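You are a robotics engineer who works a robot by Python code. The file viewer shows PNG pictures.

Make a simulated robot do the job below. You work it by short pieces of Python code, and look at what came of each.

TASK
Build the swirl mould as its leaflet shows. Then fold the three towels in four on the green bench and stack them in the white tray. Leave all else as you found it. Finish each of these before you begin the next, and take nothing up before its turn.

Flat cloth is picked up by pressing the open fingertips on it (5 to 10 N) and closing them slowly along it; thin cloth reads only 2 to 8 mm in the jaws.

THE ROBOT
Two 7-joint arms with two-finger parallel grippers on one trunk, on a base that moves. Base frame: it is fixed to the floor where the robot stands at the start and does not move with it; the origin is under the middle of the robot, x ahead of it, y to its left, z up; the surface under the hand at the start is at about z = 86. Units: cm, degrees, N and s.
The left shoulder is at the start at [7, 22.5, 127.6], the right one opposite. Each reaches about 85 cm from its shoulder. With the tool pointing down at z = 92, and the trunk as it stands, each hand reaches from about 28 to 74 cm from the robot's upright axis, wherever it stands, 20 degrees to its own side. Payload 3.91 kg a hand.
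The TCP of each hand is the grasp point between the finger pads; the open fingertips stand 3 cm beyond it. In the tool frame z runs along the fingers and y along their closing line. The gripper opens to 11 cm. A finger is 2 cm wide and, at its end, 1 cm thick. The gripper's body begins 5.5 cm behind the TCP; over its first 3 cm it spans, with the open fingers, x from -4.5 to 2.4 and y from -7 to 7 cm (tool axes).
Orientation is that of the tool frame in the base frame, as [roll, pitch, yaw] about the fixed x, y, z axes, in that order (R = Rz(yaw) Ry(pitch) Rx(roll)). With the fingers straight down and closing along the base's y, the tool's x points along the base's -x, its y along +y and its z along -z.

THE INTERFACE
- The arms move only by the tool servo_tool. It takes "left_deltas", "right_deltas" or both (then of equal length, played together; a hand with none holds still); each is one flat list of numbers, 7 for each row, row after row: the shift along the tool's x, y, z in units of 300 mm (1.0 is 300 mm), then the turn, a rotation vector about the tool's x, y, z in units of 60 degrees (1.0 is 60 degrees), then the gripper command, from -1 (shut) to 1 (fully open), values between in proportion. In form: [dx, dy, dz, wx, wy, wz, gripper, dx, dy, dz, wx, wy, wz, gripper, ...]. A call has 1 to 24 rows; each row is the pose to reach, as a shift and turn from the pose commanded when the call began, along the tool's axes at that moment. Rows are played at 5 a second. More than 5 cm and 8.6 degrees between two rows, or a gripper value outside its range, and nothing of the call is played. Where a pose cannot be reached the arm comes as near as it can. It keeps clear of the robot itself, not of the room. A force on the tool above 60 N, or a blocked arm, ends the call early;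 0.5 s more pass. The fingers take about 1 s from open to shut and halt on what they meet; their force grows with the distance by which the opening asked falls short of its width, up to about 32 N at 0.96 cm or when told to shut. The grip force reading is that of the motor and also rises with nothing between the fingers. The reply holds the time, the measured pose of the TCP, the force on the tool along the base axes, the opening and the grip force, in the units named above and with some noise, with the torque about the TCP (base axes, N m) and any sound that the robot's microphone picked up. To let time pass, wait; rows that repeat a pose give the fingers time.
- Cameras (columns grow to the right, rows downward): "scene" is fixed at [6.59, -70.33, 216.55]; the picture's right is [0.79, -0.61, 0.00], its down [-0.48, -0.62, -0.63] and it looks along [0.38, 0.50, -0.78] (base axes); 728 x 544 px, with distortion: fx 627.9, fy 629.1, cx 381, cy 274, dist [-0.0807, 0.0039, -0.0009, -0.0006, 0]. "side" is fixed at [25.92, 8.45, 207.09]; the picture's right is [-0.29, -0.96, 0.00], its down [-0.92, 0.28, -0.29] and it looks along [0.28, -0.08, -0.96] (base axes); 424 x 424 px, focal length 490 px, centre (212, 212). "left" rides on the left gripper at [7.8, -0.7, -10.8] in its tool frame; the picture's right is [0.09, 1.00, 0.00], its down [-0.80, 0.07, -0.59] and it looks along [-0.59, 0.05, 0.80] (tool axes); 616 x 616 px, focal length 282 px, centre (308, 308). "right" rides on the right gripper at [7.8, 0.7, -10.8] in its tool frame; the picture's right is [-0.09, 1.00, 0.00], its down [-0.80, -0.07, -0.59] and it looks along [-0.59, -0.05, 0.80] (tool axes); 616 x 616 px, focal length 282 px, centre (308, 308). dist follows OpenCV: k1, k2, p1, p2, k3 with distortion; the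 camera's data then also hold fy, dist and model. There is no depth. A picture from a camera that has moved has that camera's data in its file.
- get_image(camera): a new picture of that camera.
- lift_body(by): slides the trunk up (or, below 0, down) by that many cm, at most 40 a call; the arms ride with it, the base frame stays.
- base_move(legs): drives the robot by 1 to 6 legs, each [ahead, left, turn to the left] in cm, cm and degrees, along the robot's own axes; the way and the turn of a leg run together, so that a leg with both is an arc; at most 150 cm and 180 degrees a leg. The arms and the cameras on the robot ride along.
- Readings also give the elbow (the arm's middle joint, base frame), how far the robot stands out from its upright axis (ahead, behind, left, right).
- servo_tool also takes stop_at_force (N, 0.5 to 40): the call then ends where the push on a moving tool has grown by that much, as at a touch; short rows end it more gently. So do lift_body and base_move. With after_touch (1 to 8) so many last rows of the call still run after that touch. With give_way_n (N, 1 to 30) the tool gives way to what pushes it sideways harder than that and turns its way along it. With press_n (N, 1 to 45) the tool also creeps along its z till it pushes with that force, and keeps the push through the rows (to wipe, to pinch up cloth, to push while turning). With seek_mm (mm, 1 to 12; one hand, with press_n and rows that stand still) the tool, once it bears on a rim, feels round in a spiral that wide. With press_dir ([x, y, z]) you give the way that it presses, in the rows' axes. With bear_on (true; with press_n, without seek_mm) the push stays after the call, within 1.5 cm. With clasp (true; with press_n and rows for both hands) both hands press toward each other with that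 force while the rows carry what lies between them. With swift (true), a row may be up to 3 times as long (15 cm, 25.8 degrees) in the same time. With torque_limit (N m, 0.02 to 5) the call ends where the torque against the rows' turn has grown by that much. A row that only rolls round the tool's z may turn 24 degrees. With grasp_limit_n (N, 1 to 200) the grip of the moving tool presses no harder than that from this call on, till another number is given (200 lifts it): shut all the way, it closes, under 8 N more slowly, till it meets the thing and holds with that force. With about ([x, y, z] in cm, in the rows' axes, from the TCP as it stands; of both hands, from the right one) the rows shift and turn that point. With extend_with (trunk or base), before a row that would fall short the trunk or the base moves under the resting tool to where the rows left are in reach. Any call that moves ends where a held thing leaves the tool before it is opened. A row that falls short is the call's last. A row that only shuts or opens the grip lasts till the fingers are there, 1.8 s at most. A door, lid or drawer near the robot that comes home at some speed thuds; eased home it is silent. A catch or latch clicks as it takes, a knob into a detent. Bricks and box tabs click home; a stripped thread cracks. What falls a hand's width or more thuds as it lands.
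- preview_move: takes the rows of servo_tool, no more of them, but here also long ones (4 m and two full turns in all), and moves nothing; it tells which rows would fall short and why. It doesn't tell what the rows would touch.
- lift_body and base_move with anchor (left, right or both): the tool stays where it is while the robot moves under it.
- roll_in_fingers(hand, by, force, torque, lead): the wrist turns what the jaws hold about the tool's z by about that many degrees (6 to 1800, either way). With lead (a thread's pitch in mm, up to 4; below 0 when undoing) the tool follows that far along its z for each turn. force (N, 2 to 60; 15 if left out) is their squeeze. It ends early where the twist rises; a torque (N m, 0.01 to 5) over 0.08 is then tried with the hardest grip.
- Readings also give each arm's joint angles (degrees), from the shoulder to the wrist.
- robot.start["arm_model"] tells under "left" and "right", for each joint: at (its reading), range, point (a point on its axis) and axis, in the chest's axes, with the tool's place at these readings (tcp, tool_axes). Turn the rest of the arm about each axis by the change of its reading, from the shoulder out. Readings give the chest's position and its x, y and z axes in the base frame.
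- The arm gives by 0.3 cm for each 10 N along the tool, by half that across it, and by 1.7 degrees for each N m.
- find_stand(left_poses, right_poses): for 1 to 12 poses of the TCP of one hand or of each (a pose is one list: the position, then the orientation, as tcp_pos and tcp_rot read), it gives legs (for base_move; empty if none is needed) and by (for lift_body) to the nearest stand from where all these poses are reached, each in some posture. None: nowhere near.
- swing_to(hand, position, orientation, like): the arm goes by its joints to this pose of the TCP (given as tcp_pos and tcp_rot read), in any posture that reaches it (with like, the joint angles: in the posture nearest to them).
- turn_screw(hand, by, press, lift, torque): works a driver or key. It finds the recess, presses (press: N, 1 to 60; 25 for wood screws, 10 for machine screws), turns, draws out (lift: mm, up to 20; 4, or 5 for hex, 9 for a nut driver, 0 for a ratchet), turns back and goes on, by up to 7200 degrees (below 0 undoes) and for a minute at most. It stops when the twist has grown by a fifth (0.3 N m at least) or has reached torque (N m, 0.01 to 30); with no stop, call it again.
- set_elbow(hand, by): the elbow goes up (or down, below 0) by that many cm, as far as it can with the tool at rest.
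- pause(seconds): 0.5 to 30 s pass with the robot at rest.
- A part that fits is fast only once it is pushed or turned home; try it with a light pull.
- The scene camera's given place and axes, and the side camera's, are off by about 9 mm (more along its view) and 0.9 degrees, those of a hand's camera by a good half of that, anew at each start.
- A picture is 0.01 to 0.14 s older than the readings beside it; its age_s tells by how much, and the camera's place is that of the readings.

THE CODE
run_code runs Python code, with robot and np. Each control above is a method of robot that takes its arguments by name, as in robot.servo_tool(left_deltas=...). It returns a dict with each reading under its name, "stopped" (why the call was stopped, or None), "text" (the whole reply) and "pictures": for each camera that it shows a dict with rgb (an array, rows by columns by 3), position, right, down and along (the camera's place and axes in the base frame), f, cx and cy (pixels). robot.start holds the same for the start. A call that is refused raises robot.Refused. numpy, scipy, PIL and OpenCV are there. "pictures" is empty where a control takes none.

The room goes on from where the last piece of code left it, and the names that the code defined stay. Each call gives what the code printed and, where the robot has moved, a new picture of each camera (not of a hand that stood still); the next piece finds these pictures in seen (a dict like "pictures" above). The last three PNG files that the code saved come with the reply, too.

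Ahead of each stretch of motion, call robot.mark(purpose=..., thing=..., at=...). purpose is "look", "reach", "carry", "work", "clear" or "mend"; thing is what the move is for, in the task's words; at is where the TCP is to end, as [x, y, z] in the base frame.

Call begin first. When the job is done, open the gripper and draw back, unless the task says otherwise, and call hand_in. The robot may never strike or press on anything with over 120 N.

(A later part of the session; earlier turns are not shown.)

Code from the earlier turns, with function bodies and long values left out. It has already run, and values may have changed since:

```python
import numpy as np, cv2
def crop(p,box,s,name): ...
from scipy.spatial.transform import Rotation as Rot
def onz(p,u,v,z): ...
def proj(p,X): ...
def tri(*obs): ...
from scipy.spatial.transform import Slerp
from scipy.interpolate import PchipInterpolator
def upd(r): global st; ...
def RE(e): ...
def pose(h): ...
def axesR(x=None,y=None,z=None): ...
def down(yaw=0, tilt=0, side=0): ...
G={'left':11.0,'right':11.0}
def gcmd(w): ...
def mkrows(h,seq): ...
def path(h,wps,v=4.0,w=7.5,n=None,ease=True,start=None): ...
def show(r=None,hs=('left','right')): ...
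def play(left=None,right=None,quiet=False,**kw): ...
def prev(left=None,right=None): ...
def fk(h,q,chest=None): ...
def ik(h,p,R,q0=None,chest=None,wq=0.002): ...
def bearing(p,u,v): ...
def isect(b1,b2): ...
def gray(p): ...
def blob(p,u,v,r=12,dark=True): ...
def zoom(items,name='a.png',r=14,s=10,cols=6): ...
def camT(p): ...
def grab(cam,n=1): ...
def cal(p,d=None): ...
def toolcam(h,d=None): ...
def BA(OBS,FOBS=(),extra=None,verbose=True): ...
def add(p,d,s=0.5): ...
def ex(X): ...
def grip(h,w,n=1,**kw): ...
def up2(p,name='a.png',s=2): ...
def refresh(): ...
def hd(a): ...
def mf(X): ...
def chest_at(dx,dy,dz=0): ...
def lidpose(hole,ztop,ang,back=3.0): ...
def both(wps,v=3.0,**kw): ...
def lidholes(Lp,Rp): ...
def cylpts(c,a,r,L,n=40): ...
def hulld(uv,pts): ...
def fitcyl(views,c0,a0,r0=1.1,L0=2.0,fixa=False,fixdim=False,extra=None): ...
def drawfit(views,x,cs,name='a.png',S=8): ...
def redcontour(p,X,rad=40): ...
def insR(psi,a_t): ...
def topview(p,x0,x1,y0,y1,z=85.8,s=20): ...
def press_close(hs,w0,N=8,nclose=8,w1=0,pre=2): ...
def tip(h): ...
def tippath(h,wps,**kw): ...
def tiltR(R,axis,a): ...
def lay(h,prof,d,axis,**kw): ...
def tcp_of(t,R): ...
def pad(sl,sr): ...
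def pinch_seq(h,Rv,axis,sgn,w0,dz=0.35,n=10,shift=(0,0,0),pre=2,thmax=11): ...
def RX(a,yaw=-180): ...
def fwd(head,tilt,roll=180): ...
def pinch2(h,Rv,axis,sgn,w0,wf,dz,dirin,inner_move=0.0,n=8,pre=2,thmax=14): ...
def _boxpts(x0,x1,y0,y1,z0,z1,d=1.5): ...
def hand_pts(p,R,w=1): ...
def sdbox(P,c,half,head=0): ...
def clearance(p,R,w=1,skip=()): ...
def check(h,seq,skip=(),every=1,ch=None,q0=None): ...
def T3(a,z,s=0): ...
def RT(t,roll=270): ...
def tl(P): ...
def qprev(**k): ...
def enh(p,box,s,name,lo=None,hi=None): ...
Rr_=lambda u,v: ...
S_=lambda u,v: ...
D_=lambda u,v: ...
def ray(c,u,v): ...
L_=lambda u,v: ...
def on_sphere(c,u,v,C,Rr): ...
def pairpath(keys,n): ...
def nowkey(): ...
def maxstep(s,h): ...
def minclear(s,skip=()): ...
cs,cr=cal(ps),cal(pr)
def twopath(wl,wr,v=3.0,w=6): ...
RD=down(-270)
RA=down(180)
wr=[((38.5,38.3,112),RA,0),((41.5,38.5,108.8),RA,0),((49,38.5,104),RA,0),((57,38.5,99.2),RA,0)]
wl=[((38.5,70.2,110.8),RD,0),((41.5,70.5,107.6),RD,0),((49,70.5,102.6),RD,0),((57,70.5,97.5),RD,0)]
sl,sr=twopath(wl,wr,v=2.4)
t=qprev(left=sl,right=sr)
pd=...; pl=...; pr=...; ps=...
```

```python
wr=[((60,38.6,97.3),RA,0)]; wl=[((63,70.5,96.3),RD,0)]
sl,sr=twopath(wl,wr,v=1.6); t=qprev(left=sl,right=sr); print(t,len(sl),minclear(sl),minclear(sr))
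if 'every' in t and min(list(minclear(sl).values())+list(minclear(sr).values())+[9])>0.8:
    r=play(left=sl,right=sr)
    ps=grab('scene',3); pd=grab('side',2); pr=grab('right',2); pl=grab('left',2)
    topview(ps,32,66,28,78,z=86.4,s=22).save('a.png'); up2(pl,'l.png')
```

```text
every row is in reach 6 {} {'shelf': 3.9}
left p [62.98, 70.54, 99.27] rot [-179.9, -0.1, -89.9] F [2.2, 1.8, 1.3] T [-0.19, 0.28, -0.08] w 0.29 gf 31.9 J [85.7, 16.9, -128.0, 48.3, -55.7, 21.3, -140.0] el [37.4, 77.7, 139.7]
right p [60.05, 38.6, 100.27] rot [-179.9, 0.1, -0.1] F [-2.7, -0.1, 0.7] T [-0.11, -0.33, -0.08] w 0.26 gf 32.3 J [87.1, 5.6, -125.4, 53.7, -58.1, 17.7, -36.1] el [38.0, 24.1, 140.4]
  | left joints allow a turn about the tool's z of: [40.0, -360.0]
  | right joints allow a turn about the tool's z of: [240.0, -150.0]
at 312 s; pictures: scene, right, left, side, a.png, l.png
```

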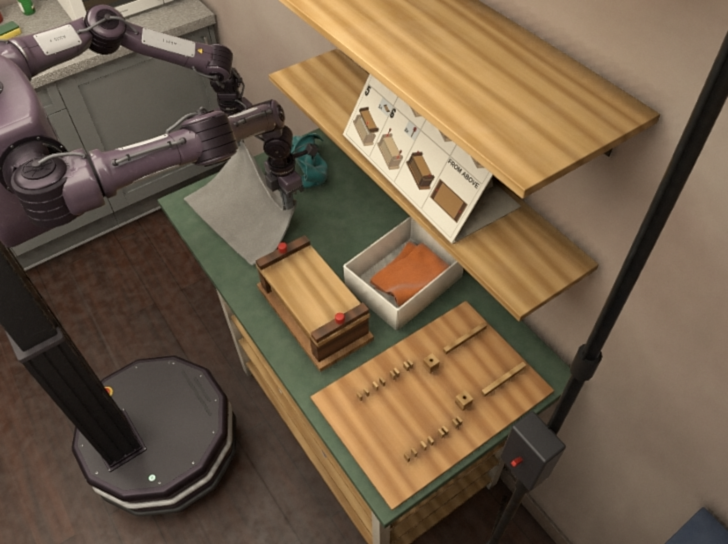

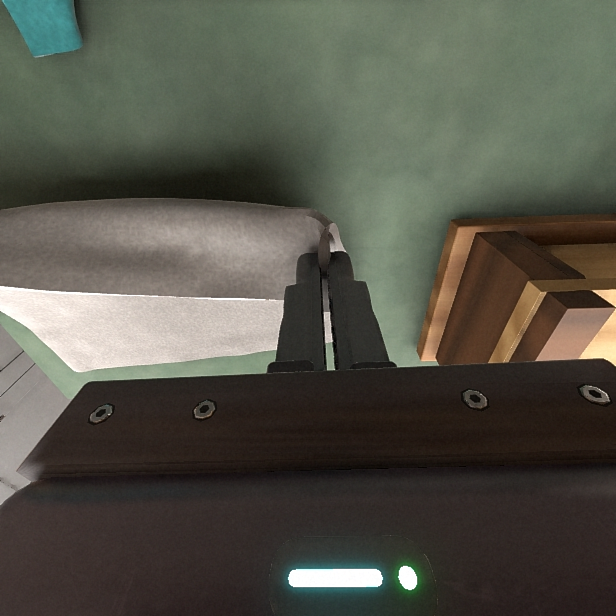

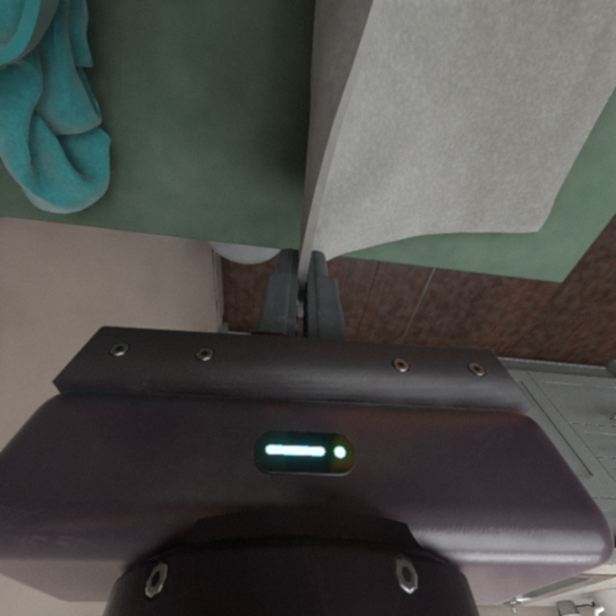

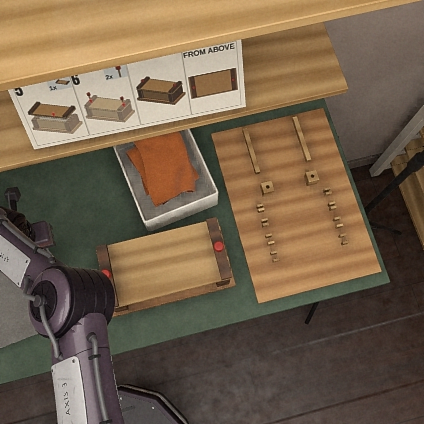

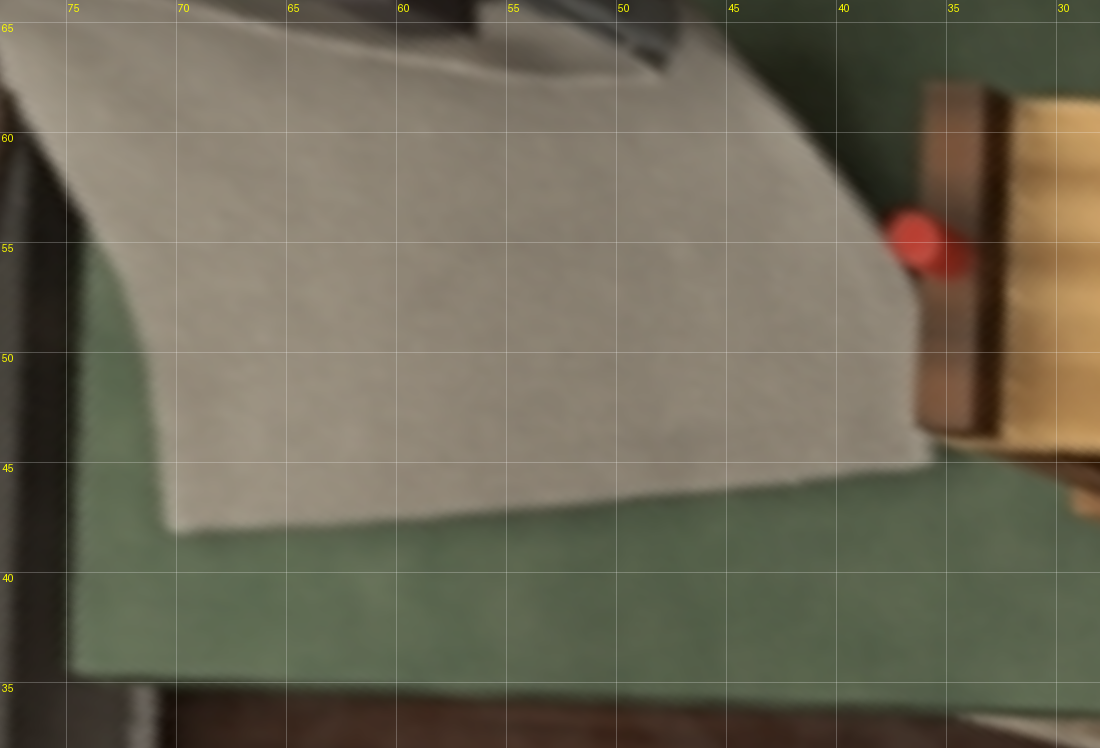

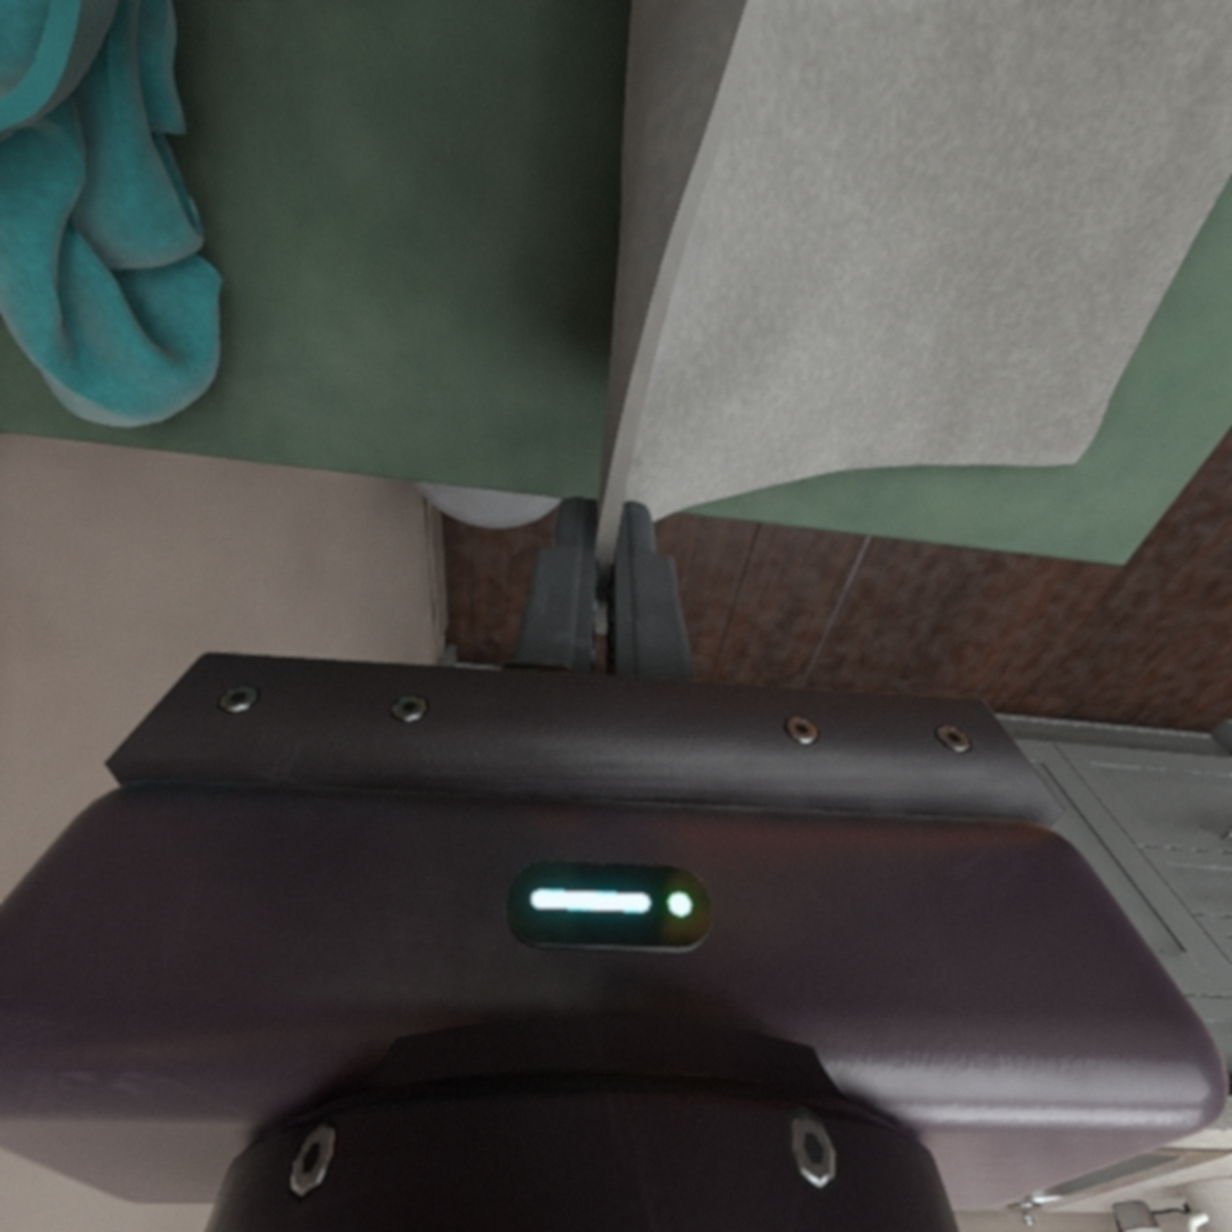

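```python
def TY(R,a,h=0): return Rot.from_euler('z',h,degrees=True)*tiltR(R,[0,1,0],-a)
wl=[((58,70.4,97.0),TY(RD,3,1),0),((53,69.9,95.8),TY(RD,12,3),0),((48.5,69.4,92.3),TY(RD,23,4),0),((45.3,69.2,88.3),TY(RD,33,5),0)]
wr=[((57.5,38.4,98.8),TY(RA,3,1),0),((53.8,38.0,97.2),TY(RA,11,3),0),((49.5,37.7,93.0),TY(RA,21,4),0),((46.5,37.4,88.2),TY(RA,29,5),0)]
sl,sr=twopath(wl,wr,v=2.2); t=qprev(left=sl,right=sr); print(t,len(sl),minclear(sl),minclear(sr))
if 'every' in t and min(list(minclear(sl,('bench',)).values())+list(minclear(sr,('bench',)).values())+[9])>1.2:
    robot.mark(purpose="work",thing="grey towel, first fold",at=list(sr[-1][0].round(1)))
    r=play(left=sl,right=sr)
    ps=grab('scene',3); pd=grab('side',2); pr=grab('right',2); pl=grab('left',2)
    up2(pl,'l.png'); up2(pr,'r.png'); topview(pd,32,66,28,54,z=87,s=24).save('c.png')
```

```text
every row is in reach 12 {'bench': 1.5} {'shelf': 3.6, 'mould': 3.0, 'bench': 1.7, 'peg1': 3.7}
left p [43.66, 69.07, 90.82] rot [-147.1, 0.3, -84.8] F [1.7, -0.3, 1.9] T [-0.04, 0.48, 0.19] w 0.29 gf 32.2 J [69.3, 46.1, -130.7, 104.2, -8.7, -51.0, -142.0] el [28.5, 91.1, 134.2]
right p [44.97, 37.24, 90.86] rot [179.9, -29.0, 5.4] F [-0.7, -0.8, 0.2] T [0.12, 0.05, 0.1] w 0.26 gf 32.1 J [71.7, 29.2, -127.6, 98.1, -24.6, -45.7, -41.9] el [33.2, 12.2, 133.6]
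  | left joints allow a turn about the tool's z of: [50.0, -360.0]
  | right joints allow a turn about the tool's z of: [350.0, -150.0]
at 315 s; pictures: scene, right, left, side, l.png, r.png, c.png
```

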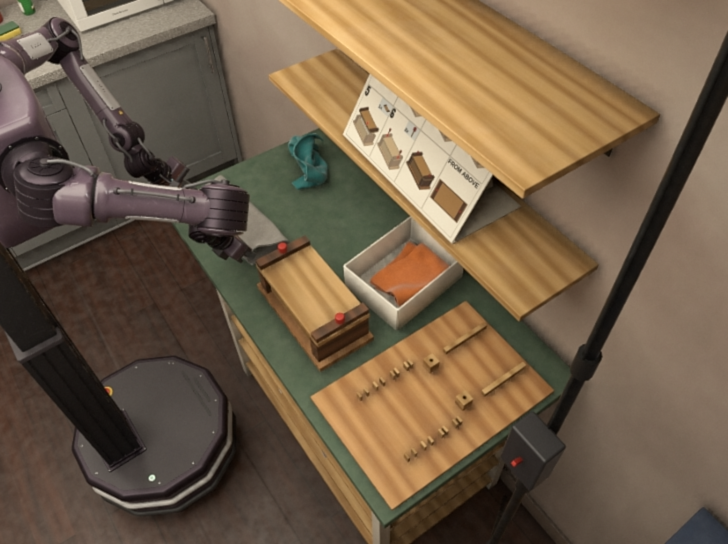

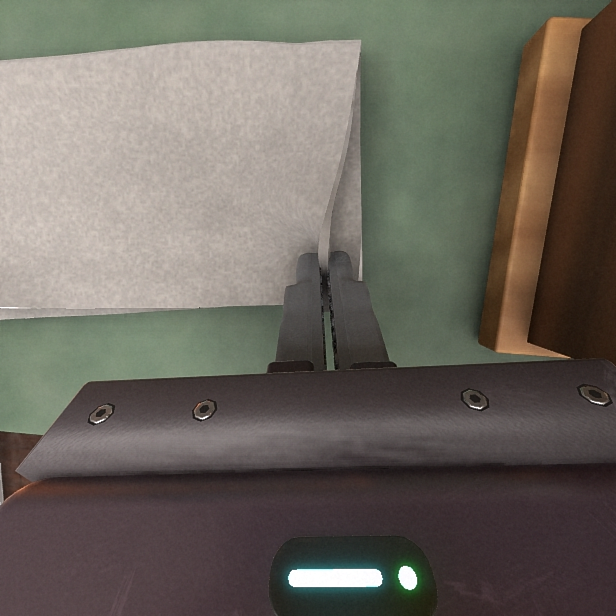

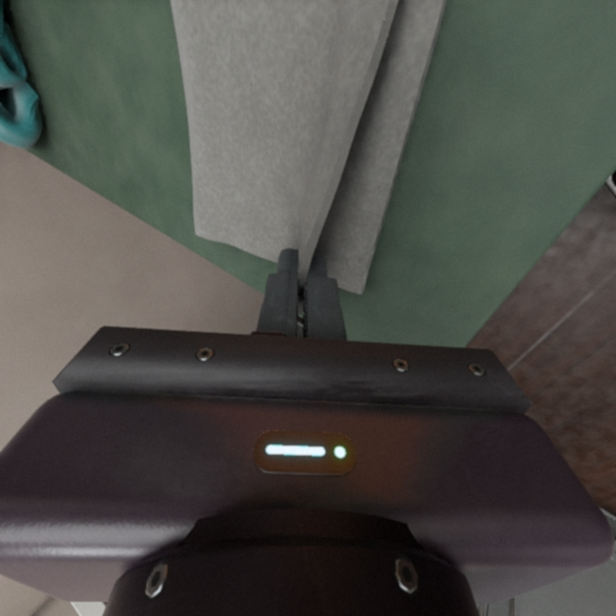

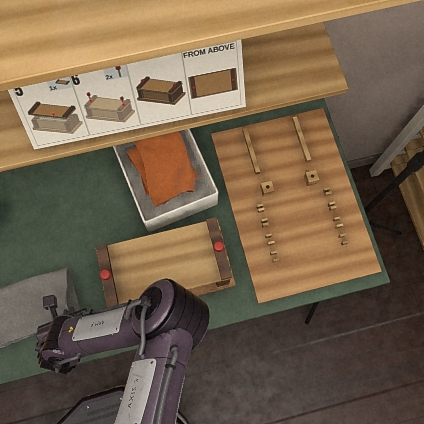

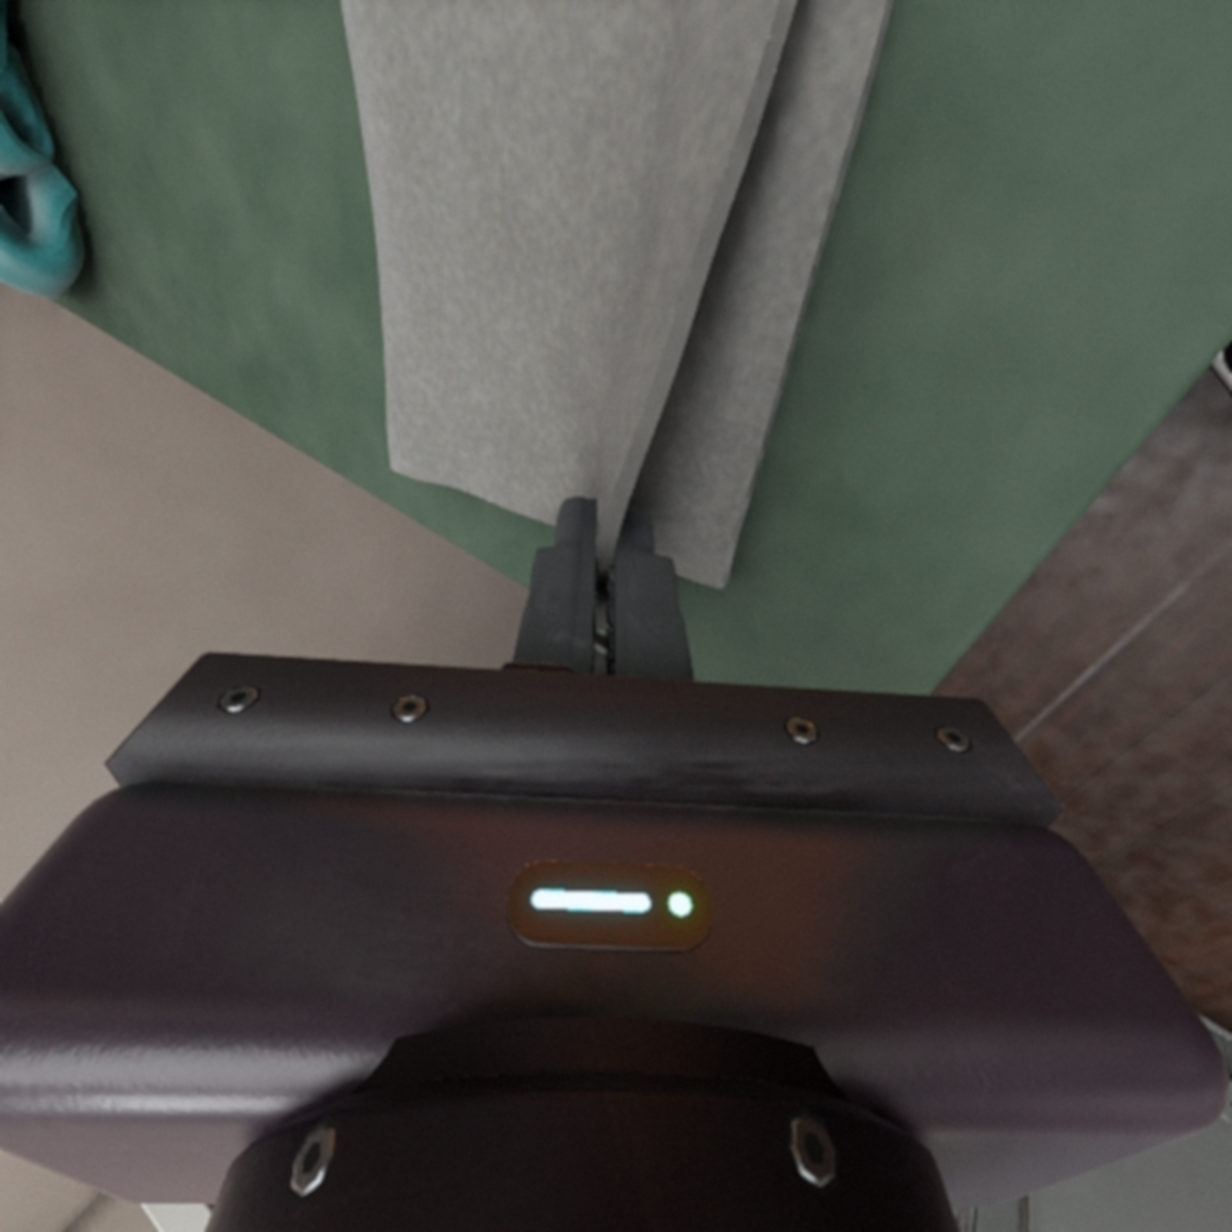

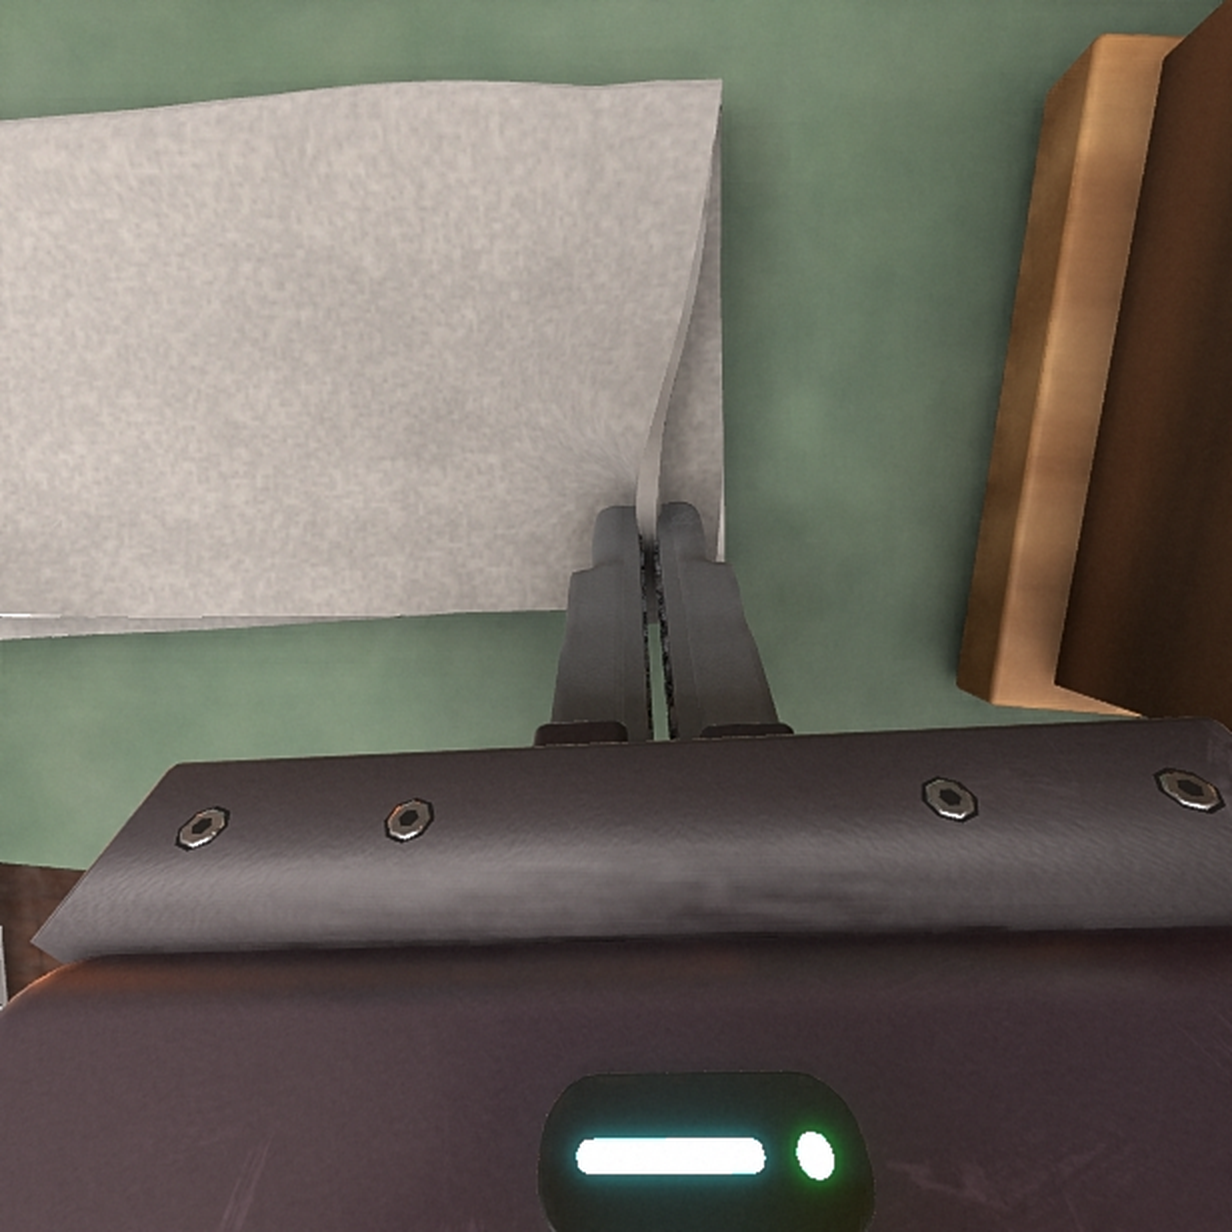

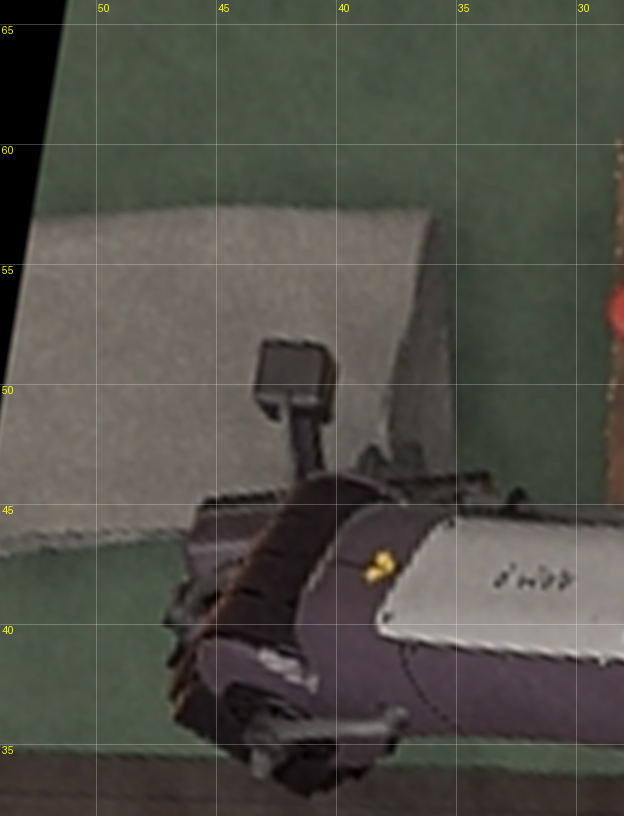

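```python
tl_,tr_=tip('left'),tip('right'); RL_,RR_=pose('left')[1],pose('right')[1]
robot.mark(purpose="clear",thing="grey towel, first fold",at=[51,17,109])
sl=tippath('left',[(tl_+[0,0,0.1],RL_,2.4)],n=3,ease=False); sr=tippath('right',[(tr_+[0,-0.6,0.1],RR_,2.6)],n=3,ease=False)
Rl0=down(-175); Rl=tiltR(Rl0,[np.cos(np.radians(5)),np.sin(np.radians(5)),0],-6)
sl2=path('left',[(tcp_of(tl_+[-3.2,0,2.0],RL_),RL_,2.6),(tcp_of((43.5,68.8,94.5),TY(down(-235),20)),TY(down(-235),20),3.5),(tcp_of((48.3,68.5,91.5),Rl),Rl,4.5)],v=3,w=8,start=sl[-1])
sr2=path('right',[(tcp_of(tr_+[-0.8,-1.0,3.5],RR_),RR_,2.8),((46,34,104),TY(RA,16),3.5),((50,19,108.5),TY(RA,4),4.5)],v=3.8,start=sr[-1])
sl,sr=pad(sl+sl2,sr+sr2); t=qprev(left=sl,right=sr); print(t,len(sl),minclear(sl),minclear(sr),maxstep(sl,'left'),maxstep(sr,'right'))
if 'every' in t and min(list(minclear(sl,('bench',)).values())+list(minclear(sr,('bench',)).values())+[9])>1.2:
    r=play(left=sl,right=sr)
    ps=grab('scene',3); pd=grab('side',3); pl=grab('left',3)
    topview(pl,38,60,52,76,z=86.6,s=40).save('a.png'); topview(pd,36,62,28,54,z=87,s=30).save('c.png'); up2(pl,'l.png')
```

```text
every row is in reach 18 {'bench': 1.2} {'mould': 2.2, 'bench': 1.8, 'peg1': 3.8} [2.3 7.9] [3.5 4.8]
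left p [48.33, 68.75, 94.52] rot [173.9, -0.1, 4.9] F [0.4, 0.2, 1.5] T [-0.01, 0.02, -0.01] w 4.43 gf 0.1 J [61.5, 44.1, -91.1, 84.2, -61.9, -13.4, -49.4] el [28.6, 89.9, 132.2]
right p [49.94, 18.9, 108.51] rot [179.9, -4.0, 0.0] F [-1.1, -0.1, -0.2] T [0.02, 0.01, -0.09] w 4.27 gf 0.1 J [91.9, 56.0, -107.9, 98.5, -70.6, -4.2, -48.3] el [26.3, 1.7, 143.2]
  | left joints allow a turn about the tool's z of: [140.0, -240.0]
  | right joints allow a turn about the tool's z of: [220.0, -130.0]
at 320 s; pictures: scene, right, left, side, a.png, c.png, l.png
```

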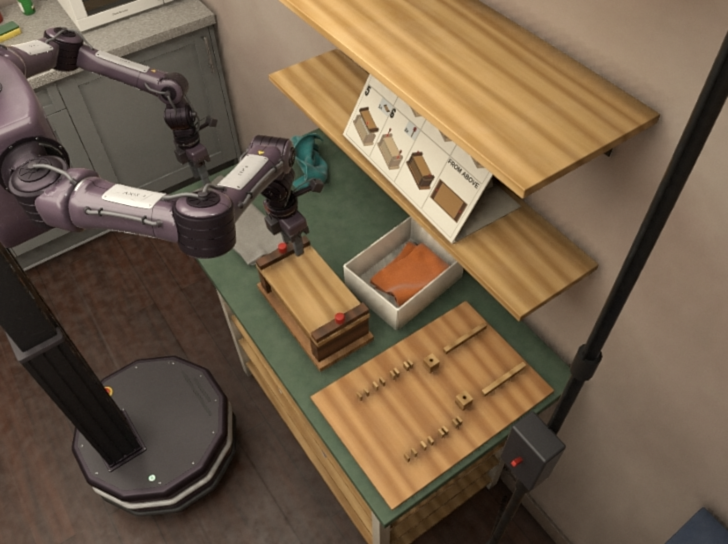

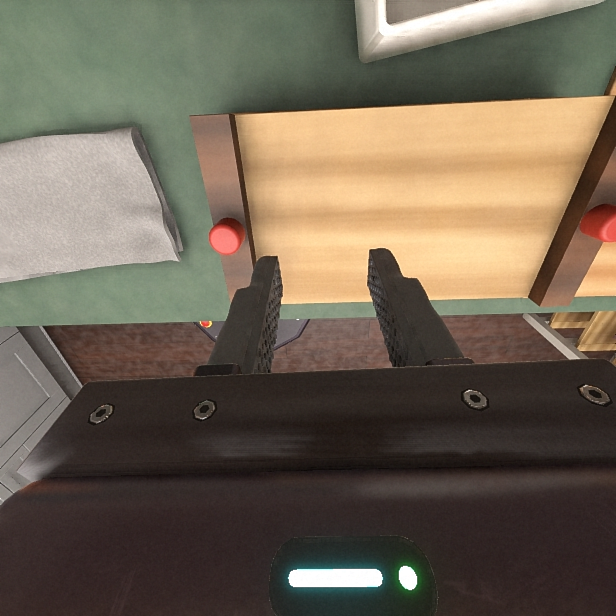

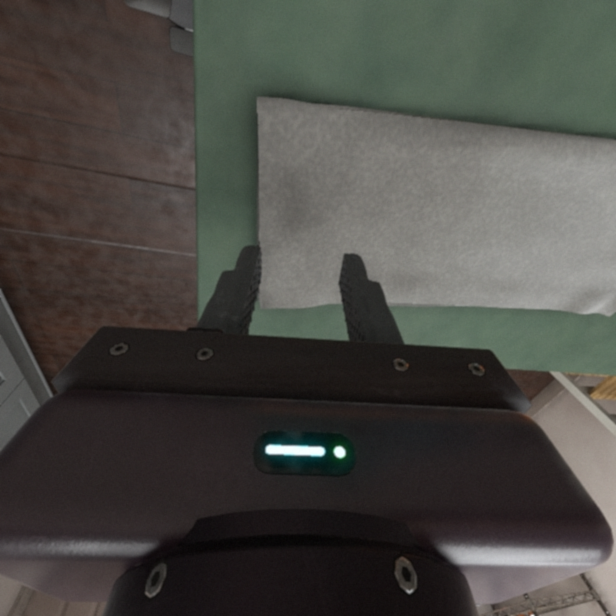

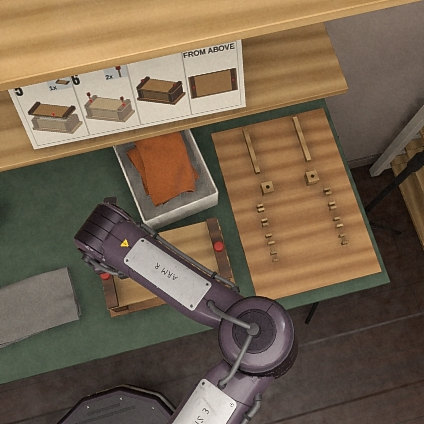

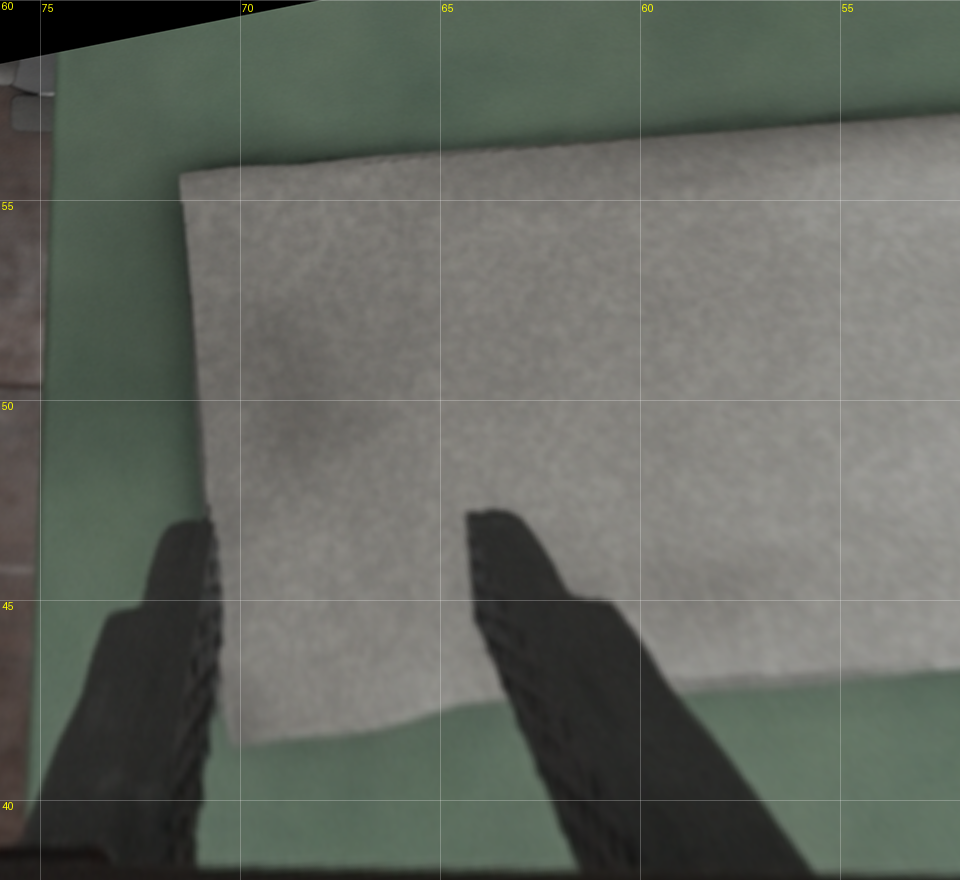

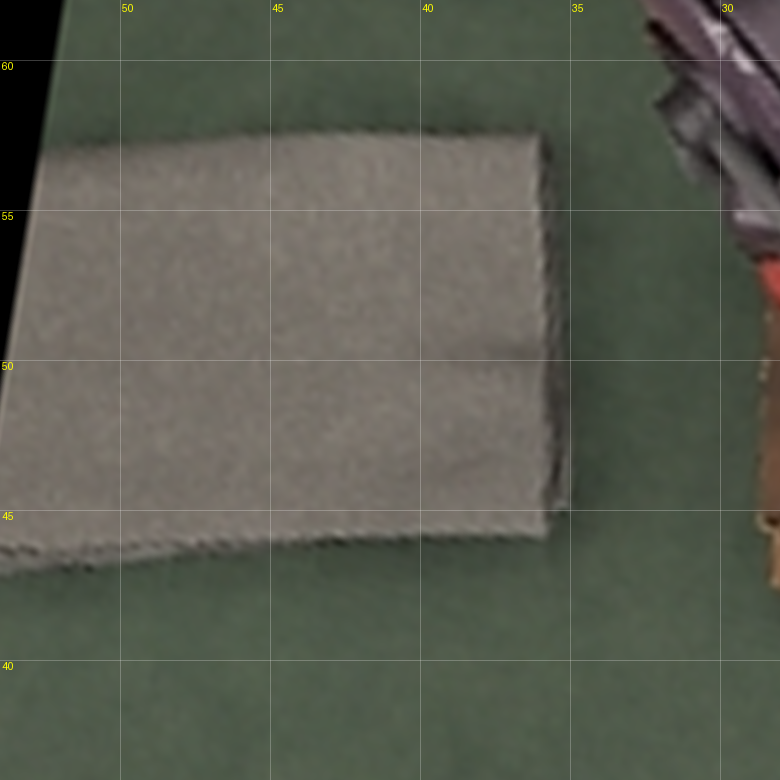

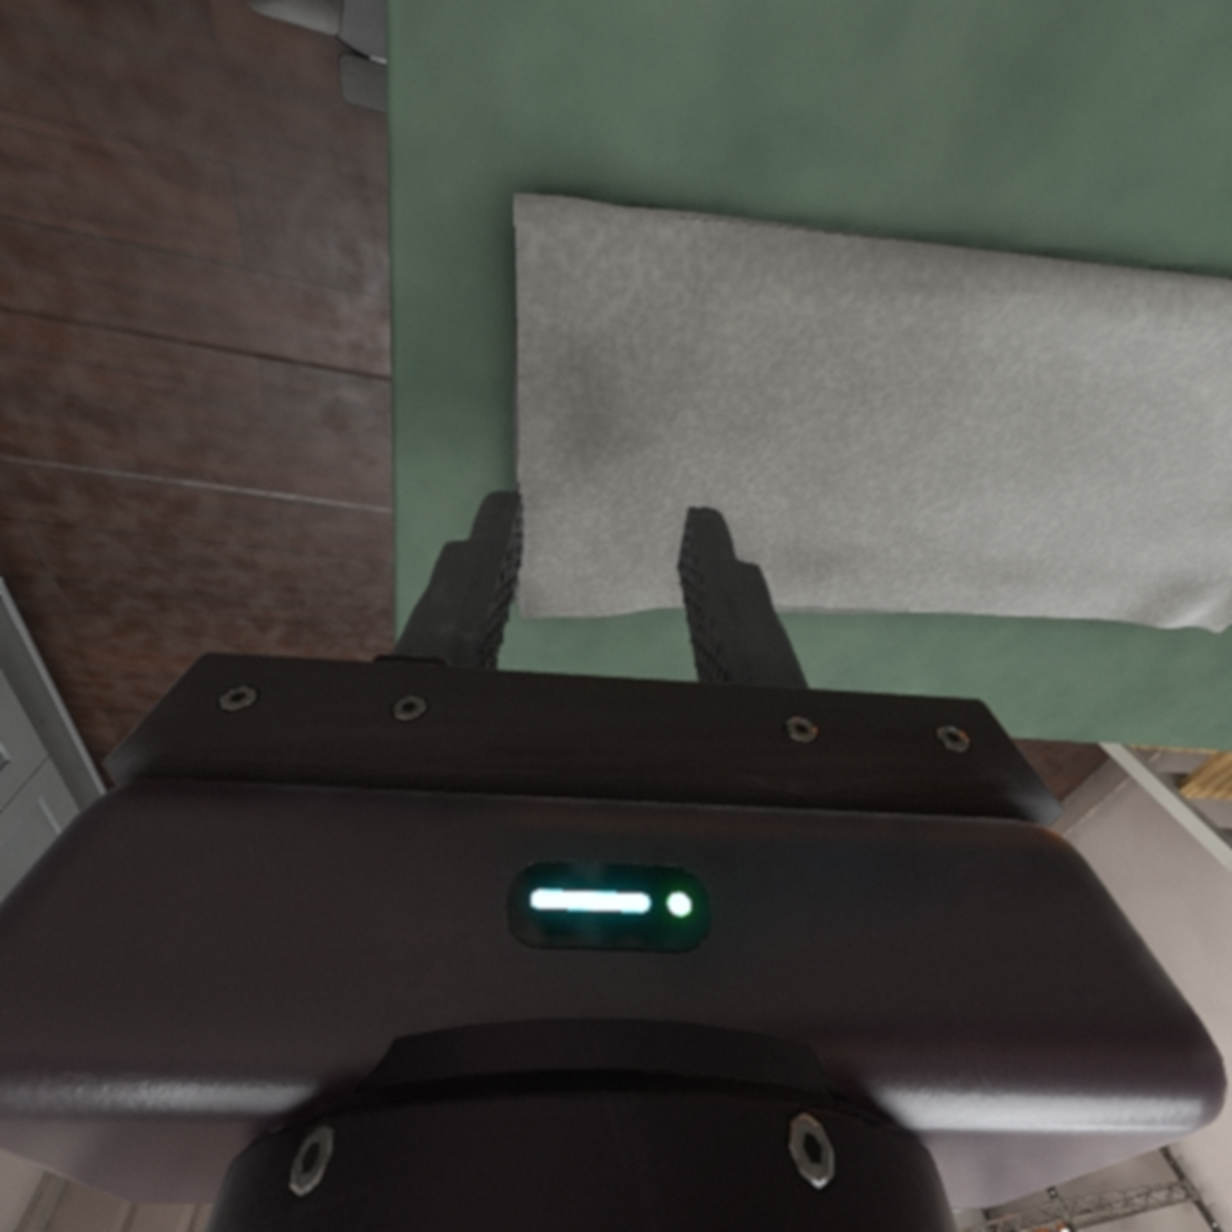

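```python
e5=np.array([np.cos(np.radians(5)),np.sin(np.radians(5)),0]); n5=np.array([-e5[1],e5[0],0])
Rl=tiltR(Rl0,e5,-8.5)
robot.mark(purpose="reach",thing="grey towel, left end",at=[48.1,69.9,89.4])
r=play(left=tippath('left',[((48.1,69.45,86.8),Rl,3.7)],v=2))
robot.mark(purpose="work",thing="grey towel, left end",at=[48.2,68.9,89.4])
s=pinch2('left',Rl0,e5,-1,3.7,0.9,0.7,-n5,inner_move=0.2,n=8,thmax=16)
r=play(left=s,press_n=8); print(tip('left'))
pl=grab('left',3); crop(pl,(150,60,480,360),3.5,'l.png')
```

```text
left p [48.01, 69.87, 89.74] rot [171.6, -0.2, 4.9] F [-0.5, 1.5, 1.5] T [-0.2, -0.21, 0.11] w 3.82 gf 0.1 J [56.8, 43.0, -92.5, 77.3, -54.0, -10.8, -56.0] el [27.9, 89.5, 130.4]
  | left joints allow a turn about the tool's z of: [140.0, -360.0]
left p [48.17, 69.19, 89.28] rot [163.7, 0.1, 5.1] F [-2.2, 4.1, 7.1] T [-0.12, -0.22, 0.1] w 0.9 gf 29.9 J [54.3, 44.5, -90.7, 75.6, -49.2, -3.3, -60.0] el [27.0, 90.1, 129.9]
  | left_mean force: [-2.27, 4.14, 7.1]
  | right_mean force: [-1.21, -0.33, -0.23]
  | left joints allow a turn about the tool's z of: [140.0, -330.0]
[48.24 68.35 86.4 ]
at 324 s; pictures: scene, left, side, l.png
```

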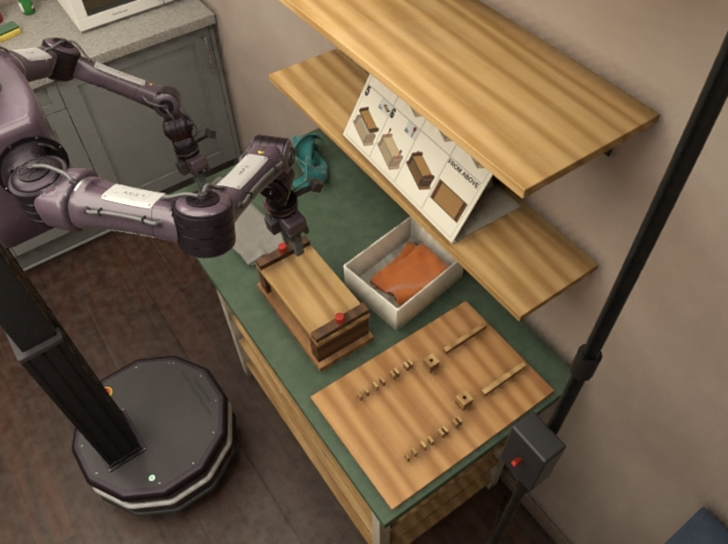

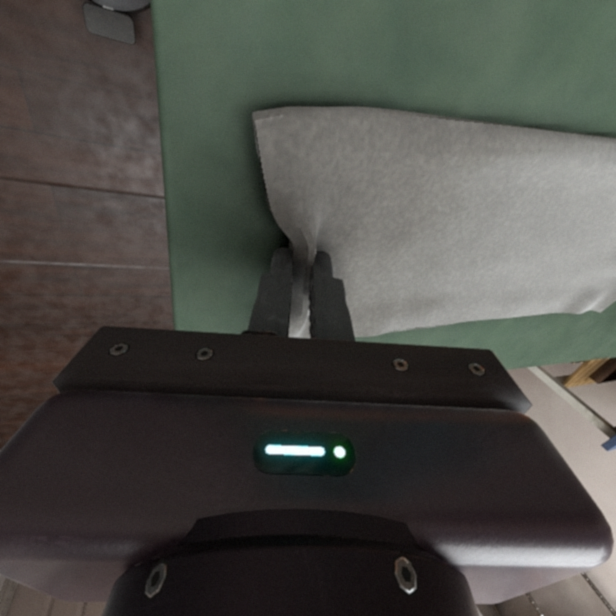

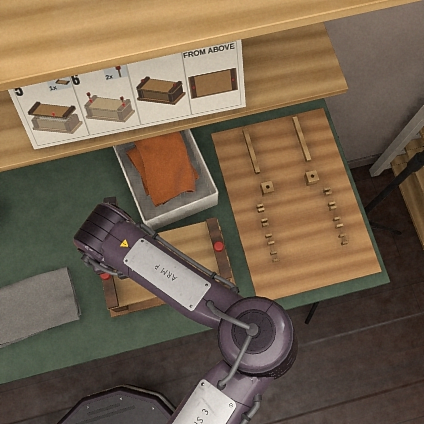

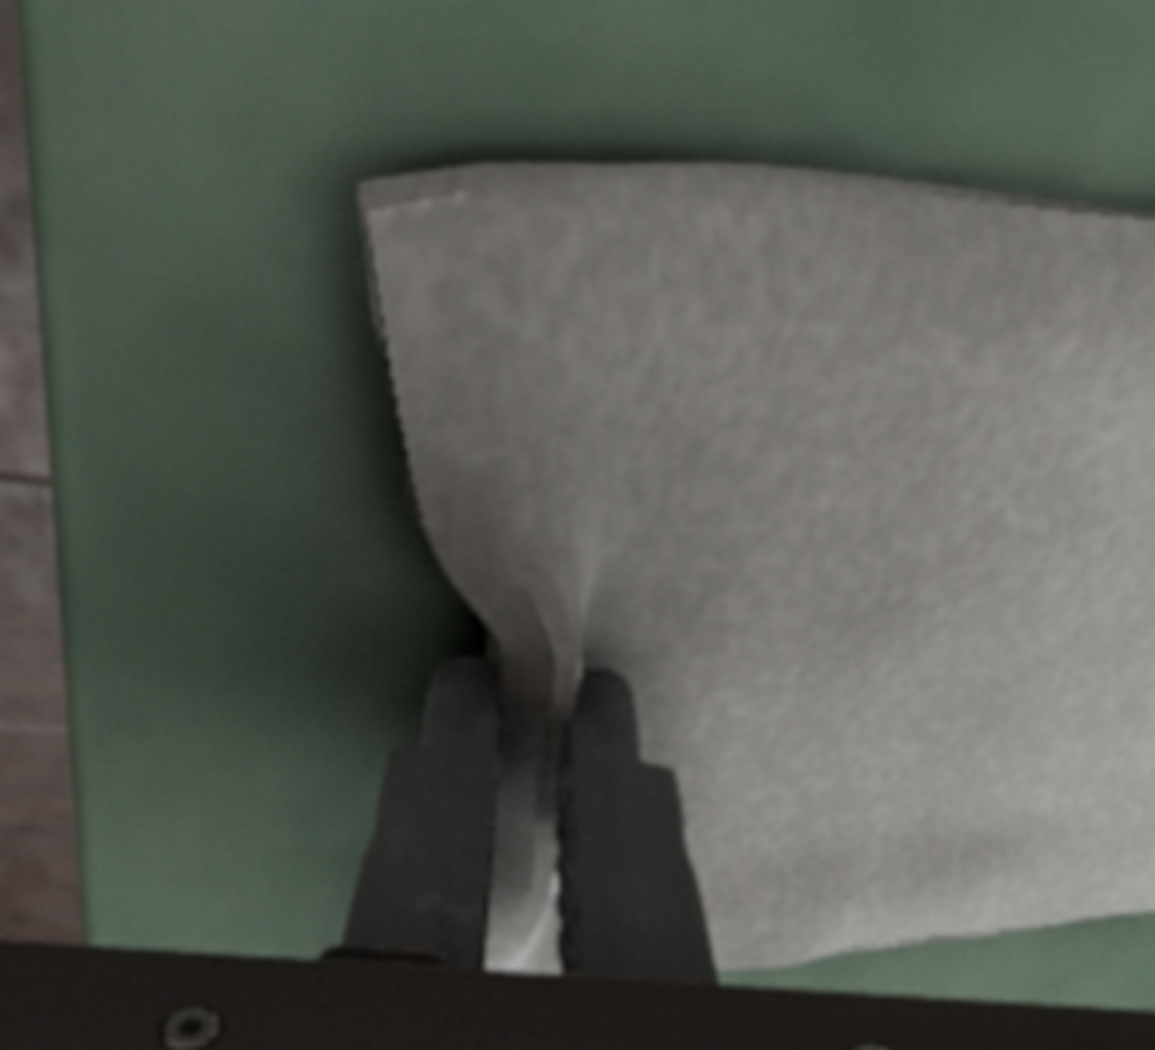

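```python
def RF(a,h=5): return tiltR(down(-180+h),[np.cos(np.radians(h)),np.sin(np.radians(h)),0],a)
wp=[((48.3,67,89.7),RF(-13),0),((48.6,62.8,95.2),RF(-9),0),((49.1,56.5,100.2),RF(-3),0),((49.5,50.5,100.8),RF(1,4),0),((49.9,45,97.8),RF(4,3),0),((50.2,41,93.5),RF(6,2),0),((50.4,39.0,89.7),RF(7,2),0)]
s=tippath('left',wp,v=2.6); t=qprev(left=s); print(t,minclear(s),len(s))
print(qprev(left=tippath('left',wp+[((50.4,36.5,89.4),RF(0,2),3.5)],v=2.6)))
if 'every' in t and min(list(minclear(s,('bench',)).values())+[9])>1.2:
    robot.mark(purpose="work",thing="grey towel, second fold",at=list(s[-1][0].round(1)))
    r=play(left=s); print(tip('left'))
    pl=grab('left',3); pr=grab('right',3); pd=grab('side',3)
    up2(pl,'l.png'); crop(pr,(0,90,260,330),4,'r.png'); topview(pd,38,62,28,54,z=87.5,s=30).save('c.png')
```

```text
left hand would fall short: row 16, 17, 18 (row 16: the arm would meet the robot's body; short by 1.5 cm and 0 {'mould': 3.6, 'bench': 1.3, 'peg1': 3.6} 18
left hand would fall short: row 16, 17, 18, 19 (row 16: the arm would meet the robot's body; short by 1.6 cm a
at 324 s; pictures: scene, side
```

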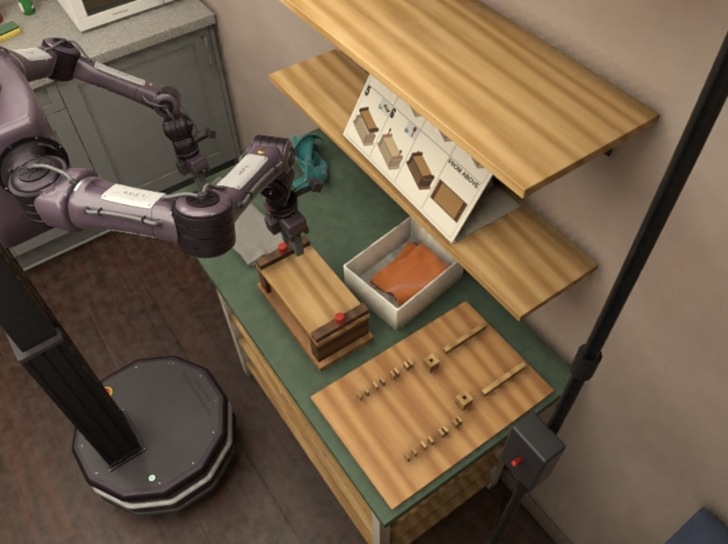

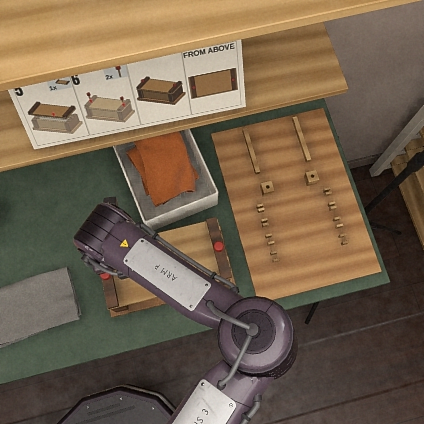

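```python
rr=prev(left=s)
def flipwp(te): return [((48.3,67,89.7),RF(-13),0),((48.6,62.8,95.2),RF(-9),0),((49.1,56.5,100.2),RF(-5),0),((49.5,50.5,100.8),RF(-2+te/3,4),0),((49.9,45,97.8),RF(-1+te*.6,3),0),((50.2,41,93.5),RF(te*.85,2),0),((50.4,39.0,89.7),RF(te,2),0)]
for te in (4,0,-4):
    print(te,qprev(left=tippath('left',flipwp(te),v=2.6)), '|', qprev(left=tippath('left',flipwp(te)+[((50.4,36.8,89.6),RF(te-5,2),3.5)],v=2.6)))
s=tippath('left',flipwp(7),v=2.6); sr=path('right',[((50,10,109),None,None)],n=len(s)); print(qprev(left=s,right=sr))
```

```text
left hand would fall short: row 16, 17, 18 (row 16: the arm would meet the robot's body; short by 1.5 cm and 0.0 degrees; the last pose is in reach with the trunk moved by -15.0 cm; with extend_with the robot looks for a place from which the rows are in reach)
4 left hand would fall short: row 17, 18 (row 17: the arm would meet the robot's body; short by 1.9 cm and 0.0 d | left hand would fall short: row 17, 18, 19 (row 17: the arm would meet the robot's body; short by 2.2 cm and 0
0 left hand would fall short: row 18 (row 18: the arm would meet the robot's body; short by 0.6 cm and 0.0 degre | every row is in reach
-4 every row is in reach | every row is in reach
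left hand would fall short: row 16, 17, 18 (row 16: the arm would meet the robot's body; short by 1.4 cm and 0
at 324 s; pictures: scene, side
```

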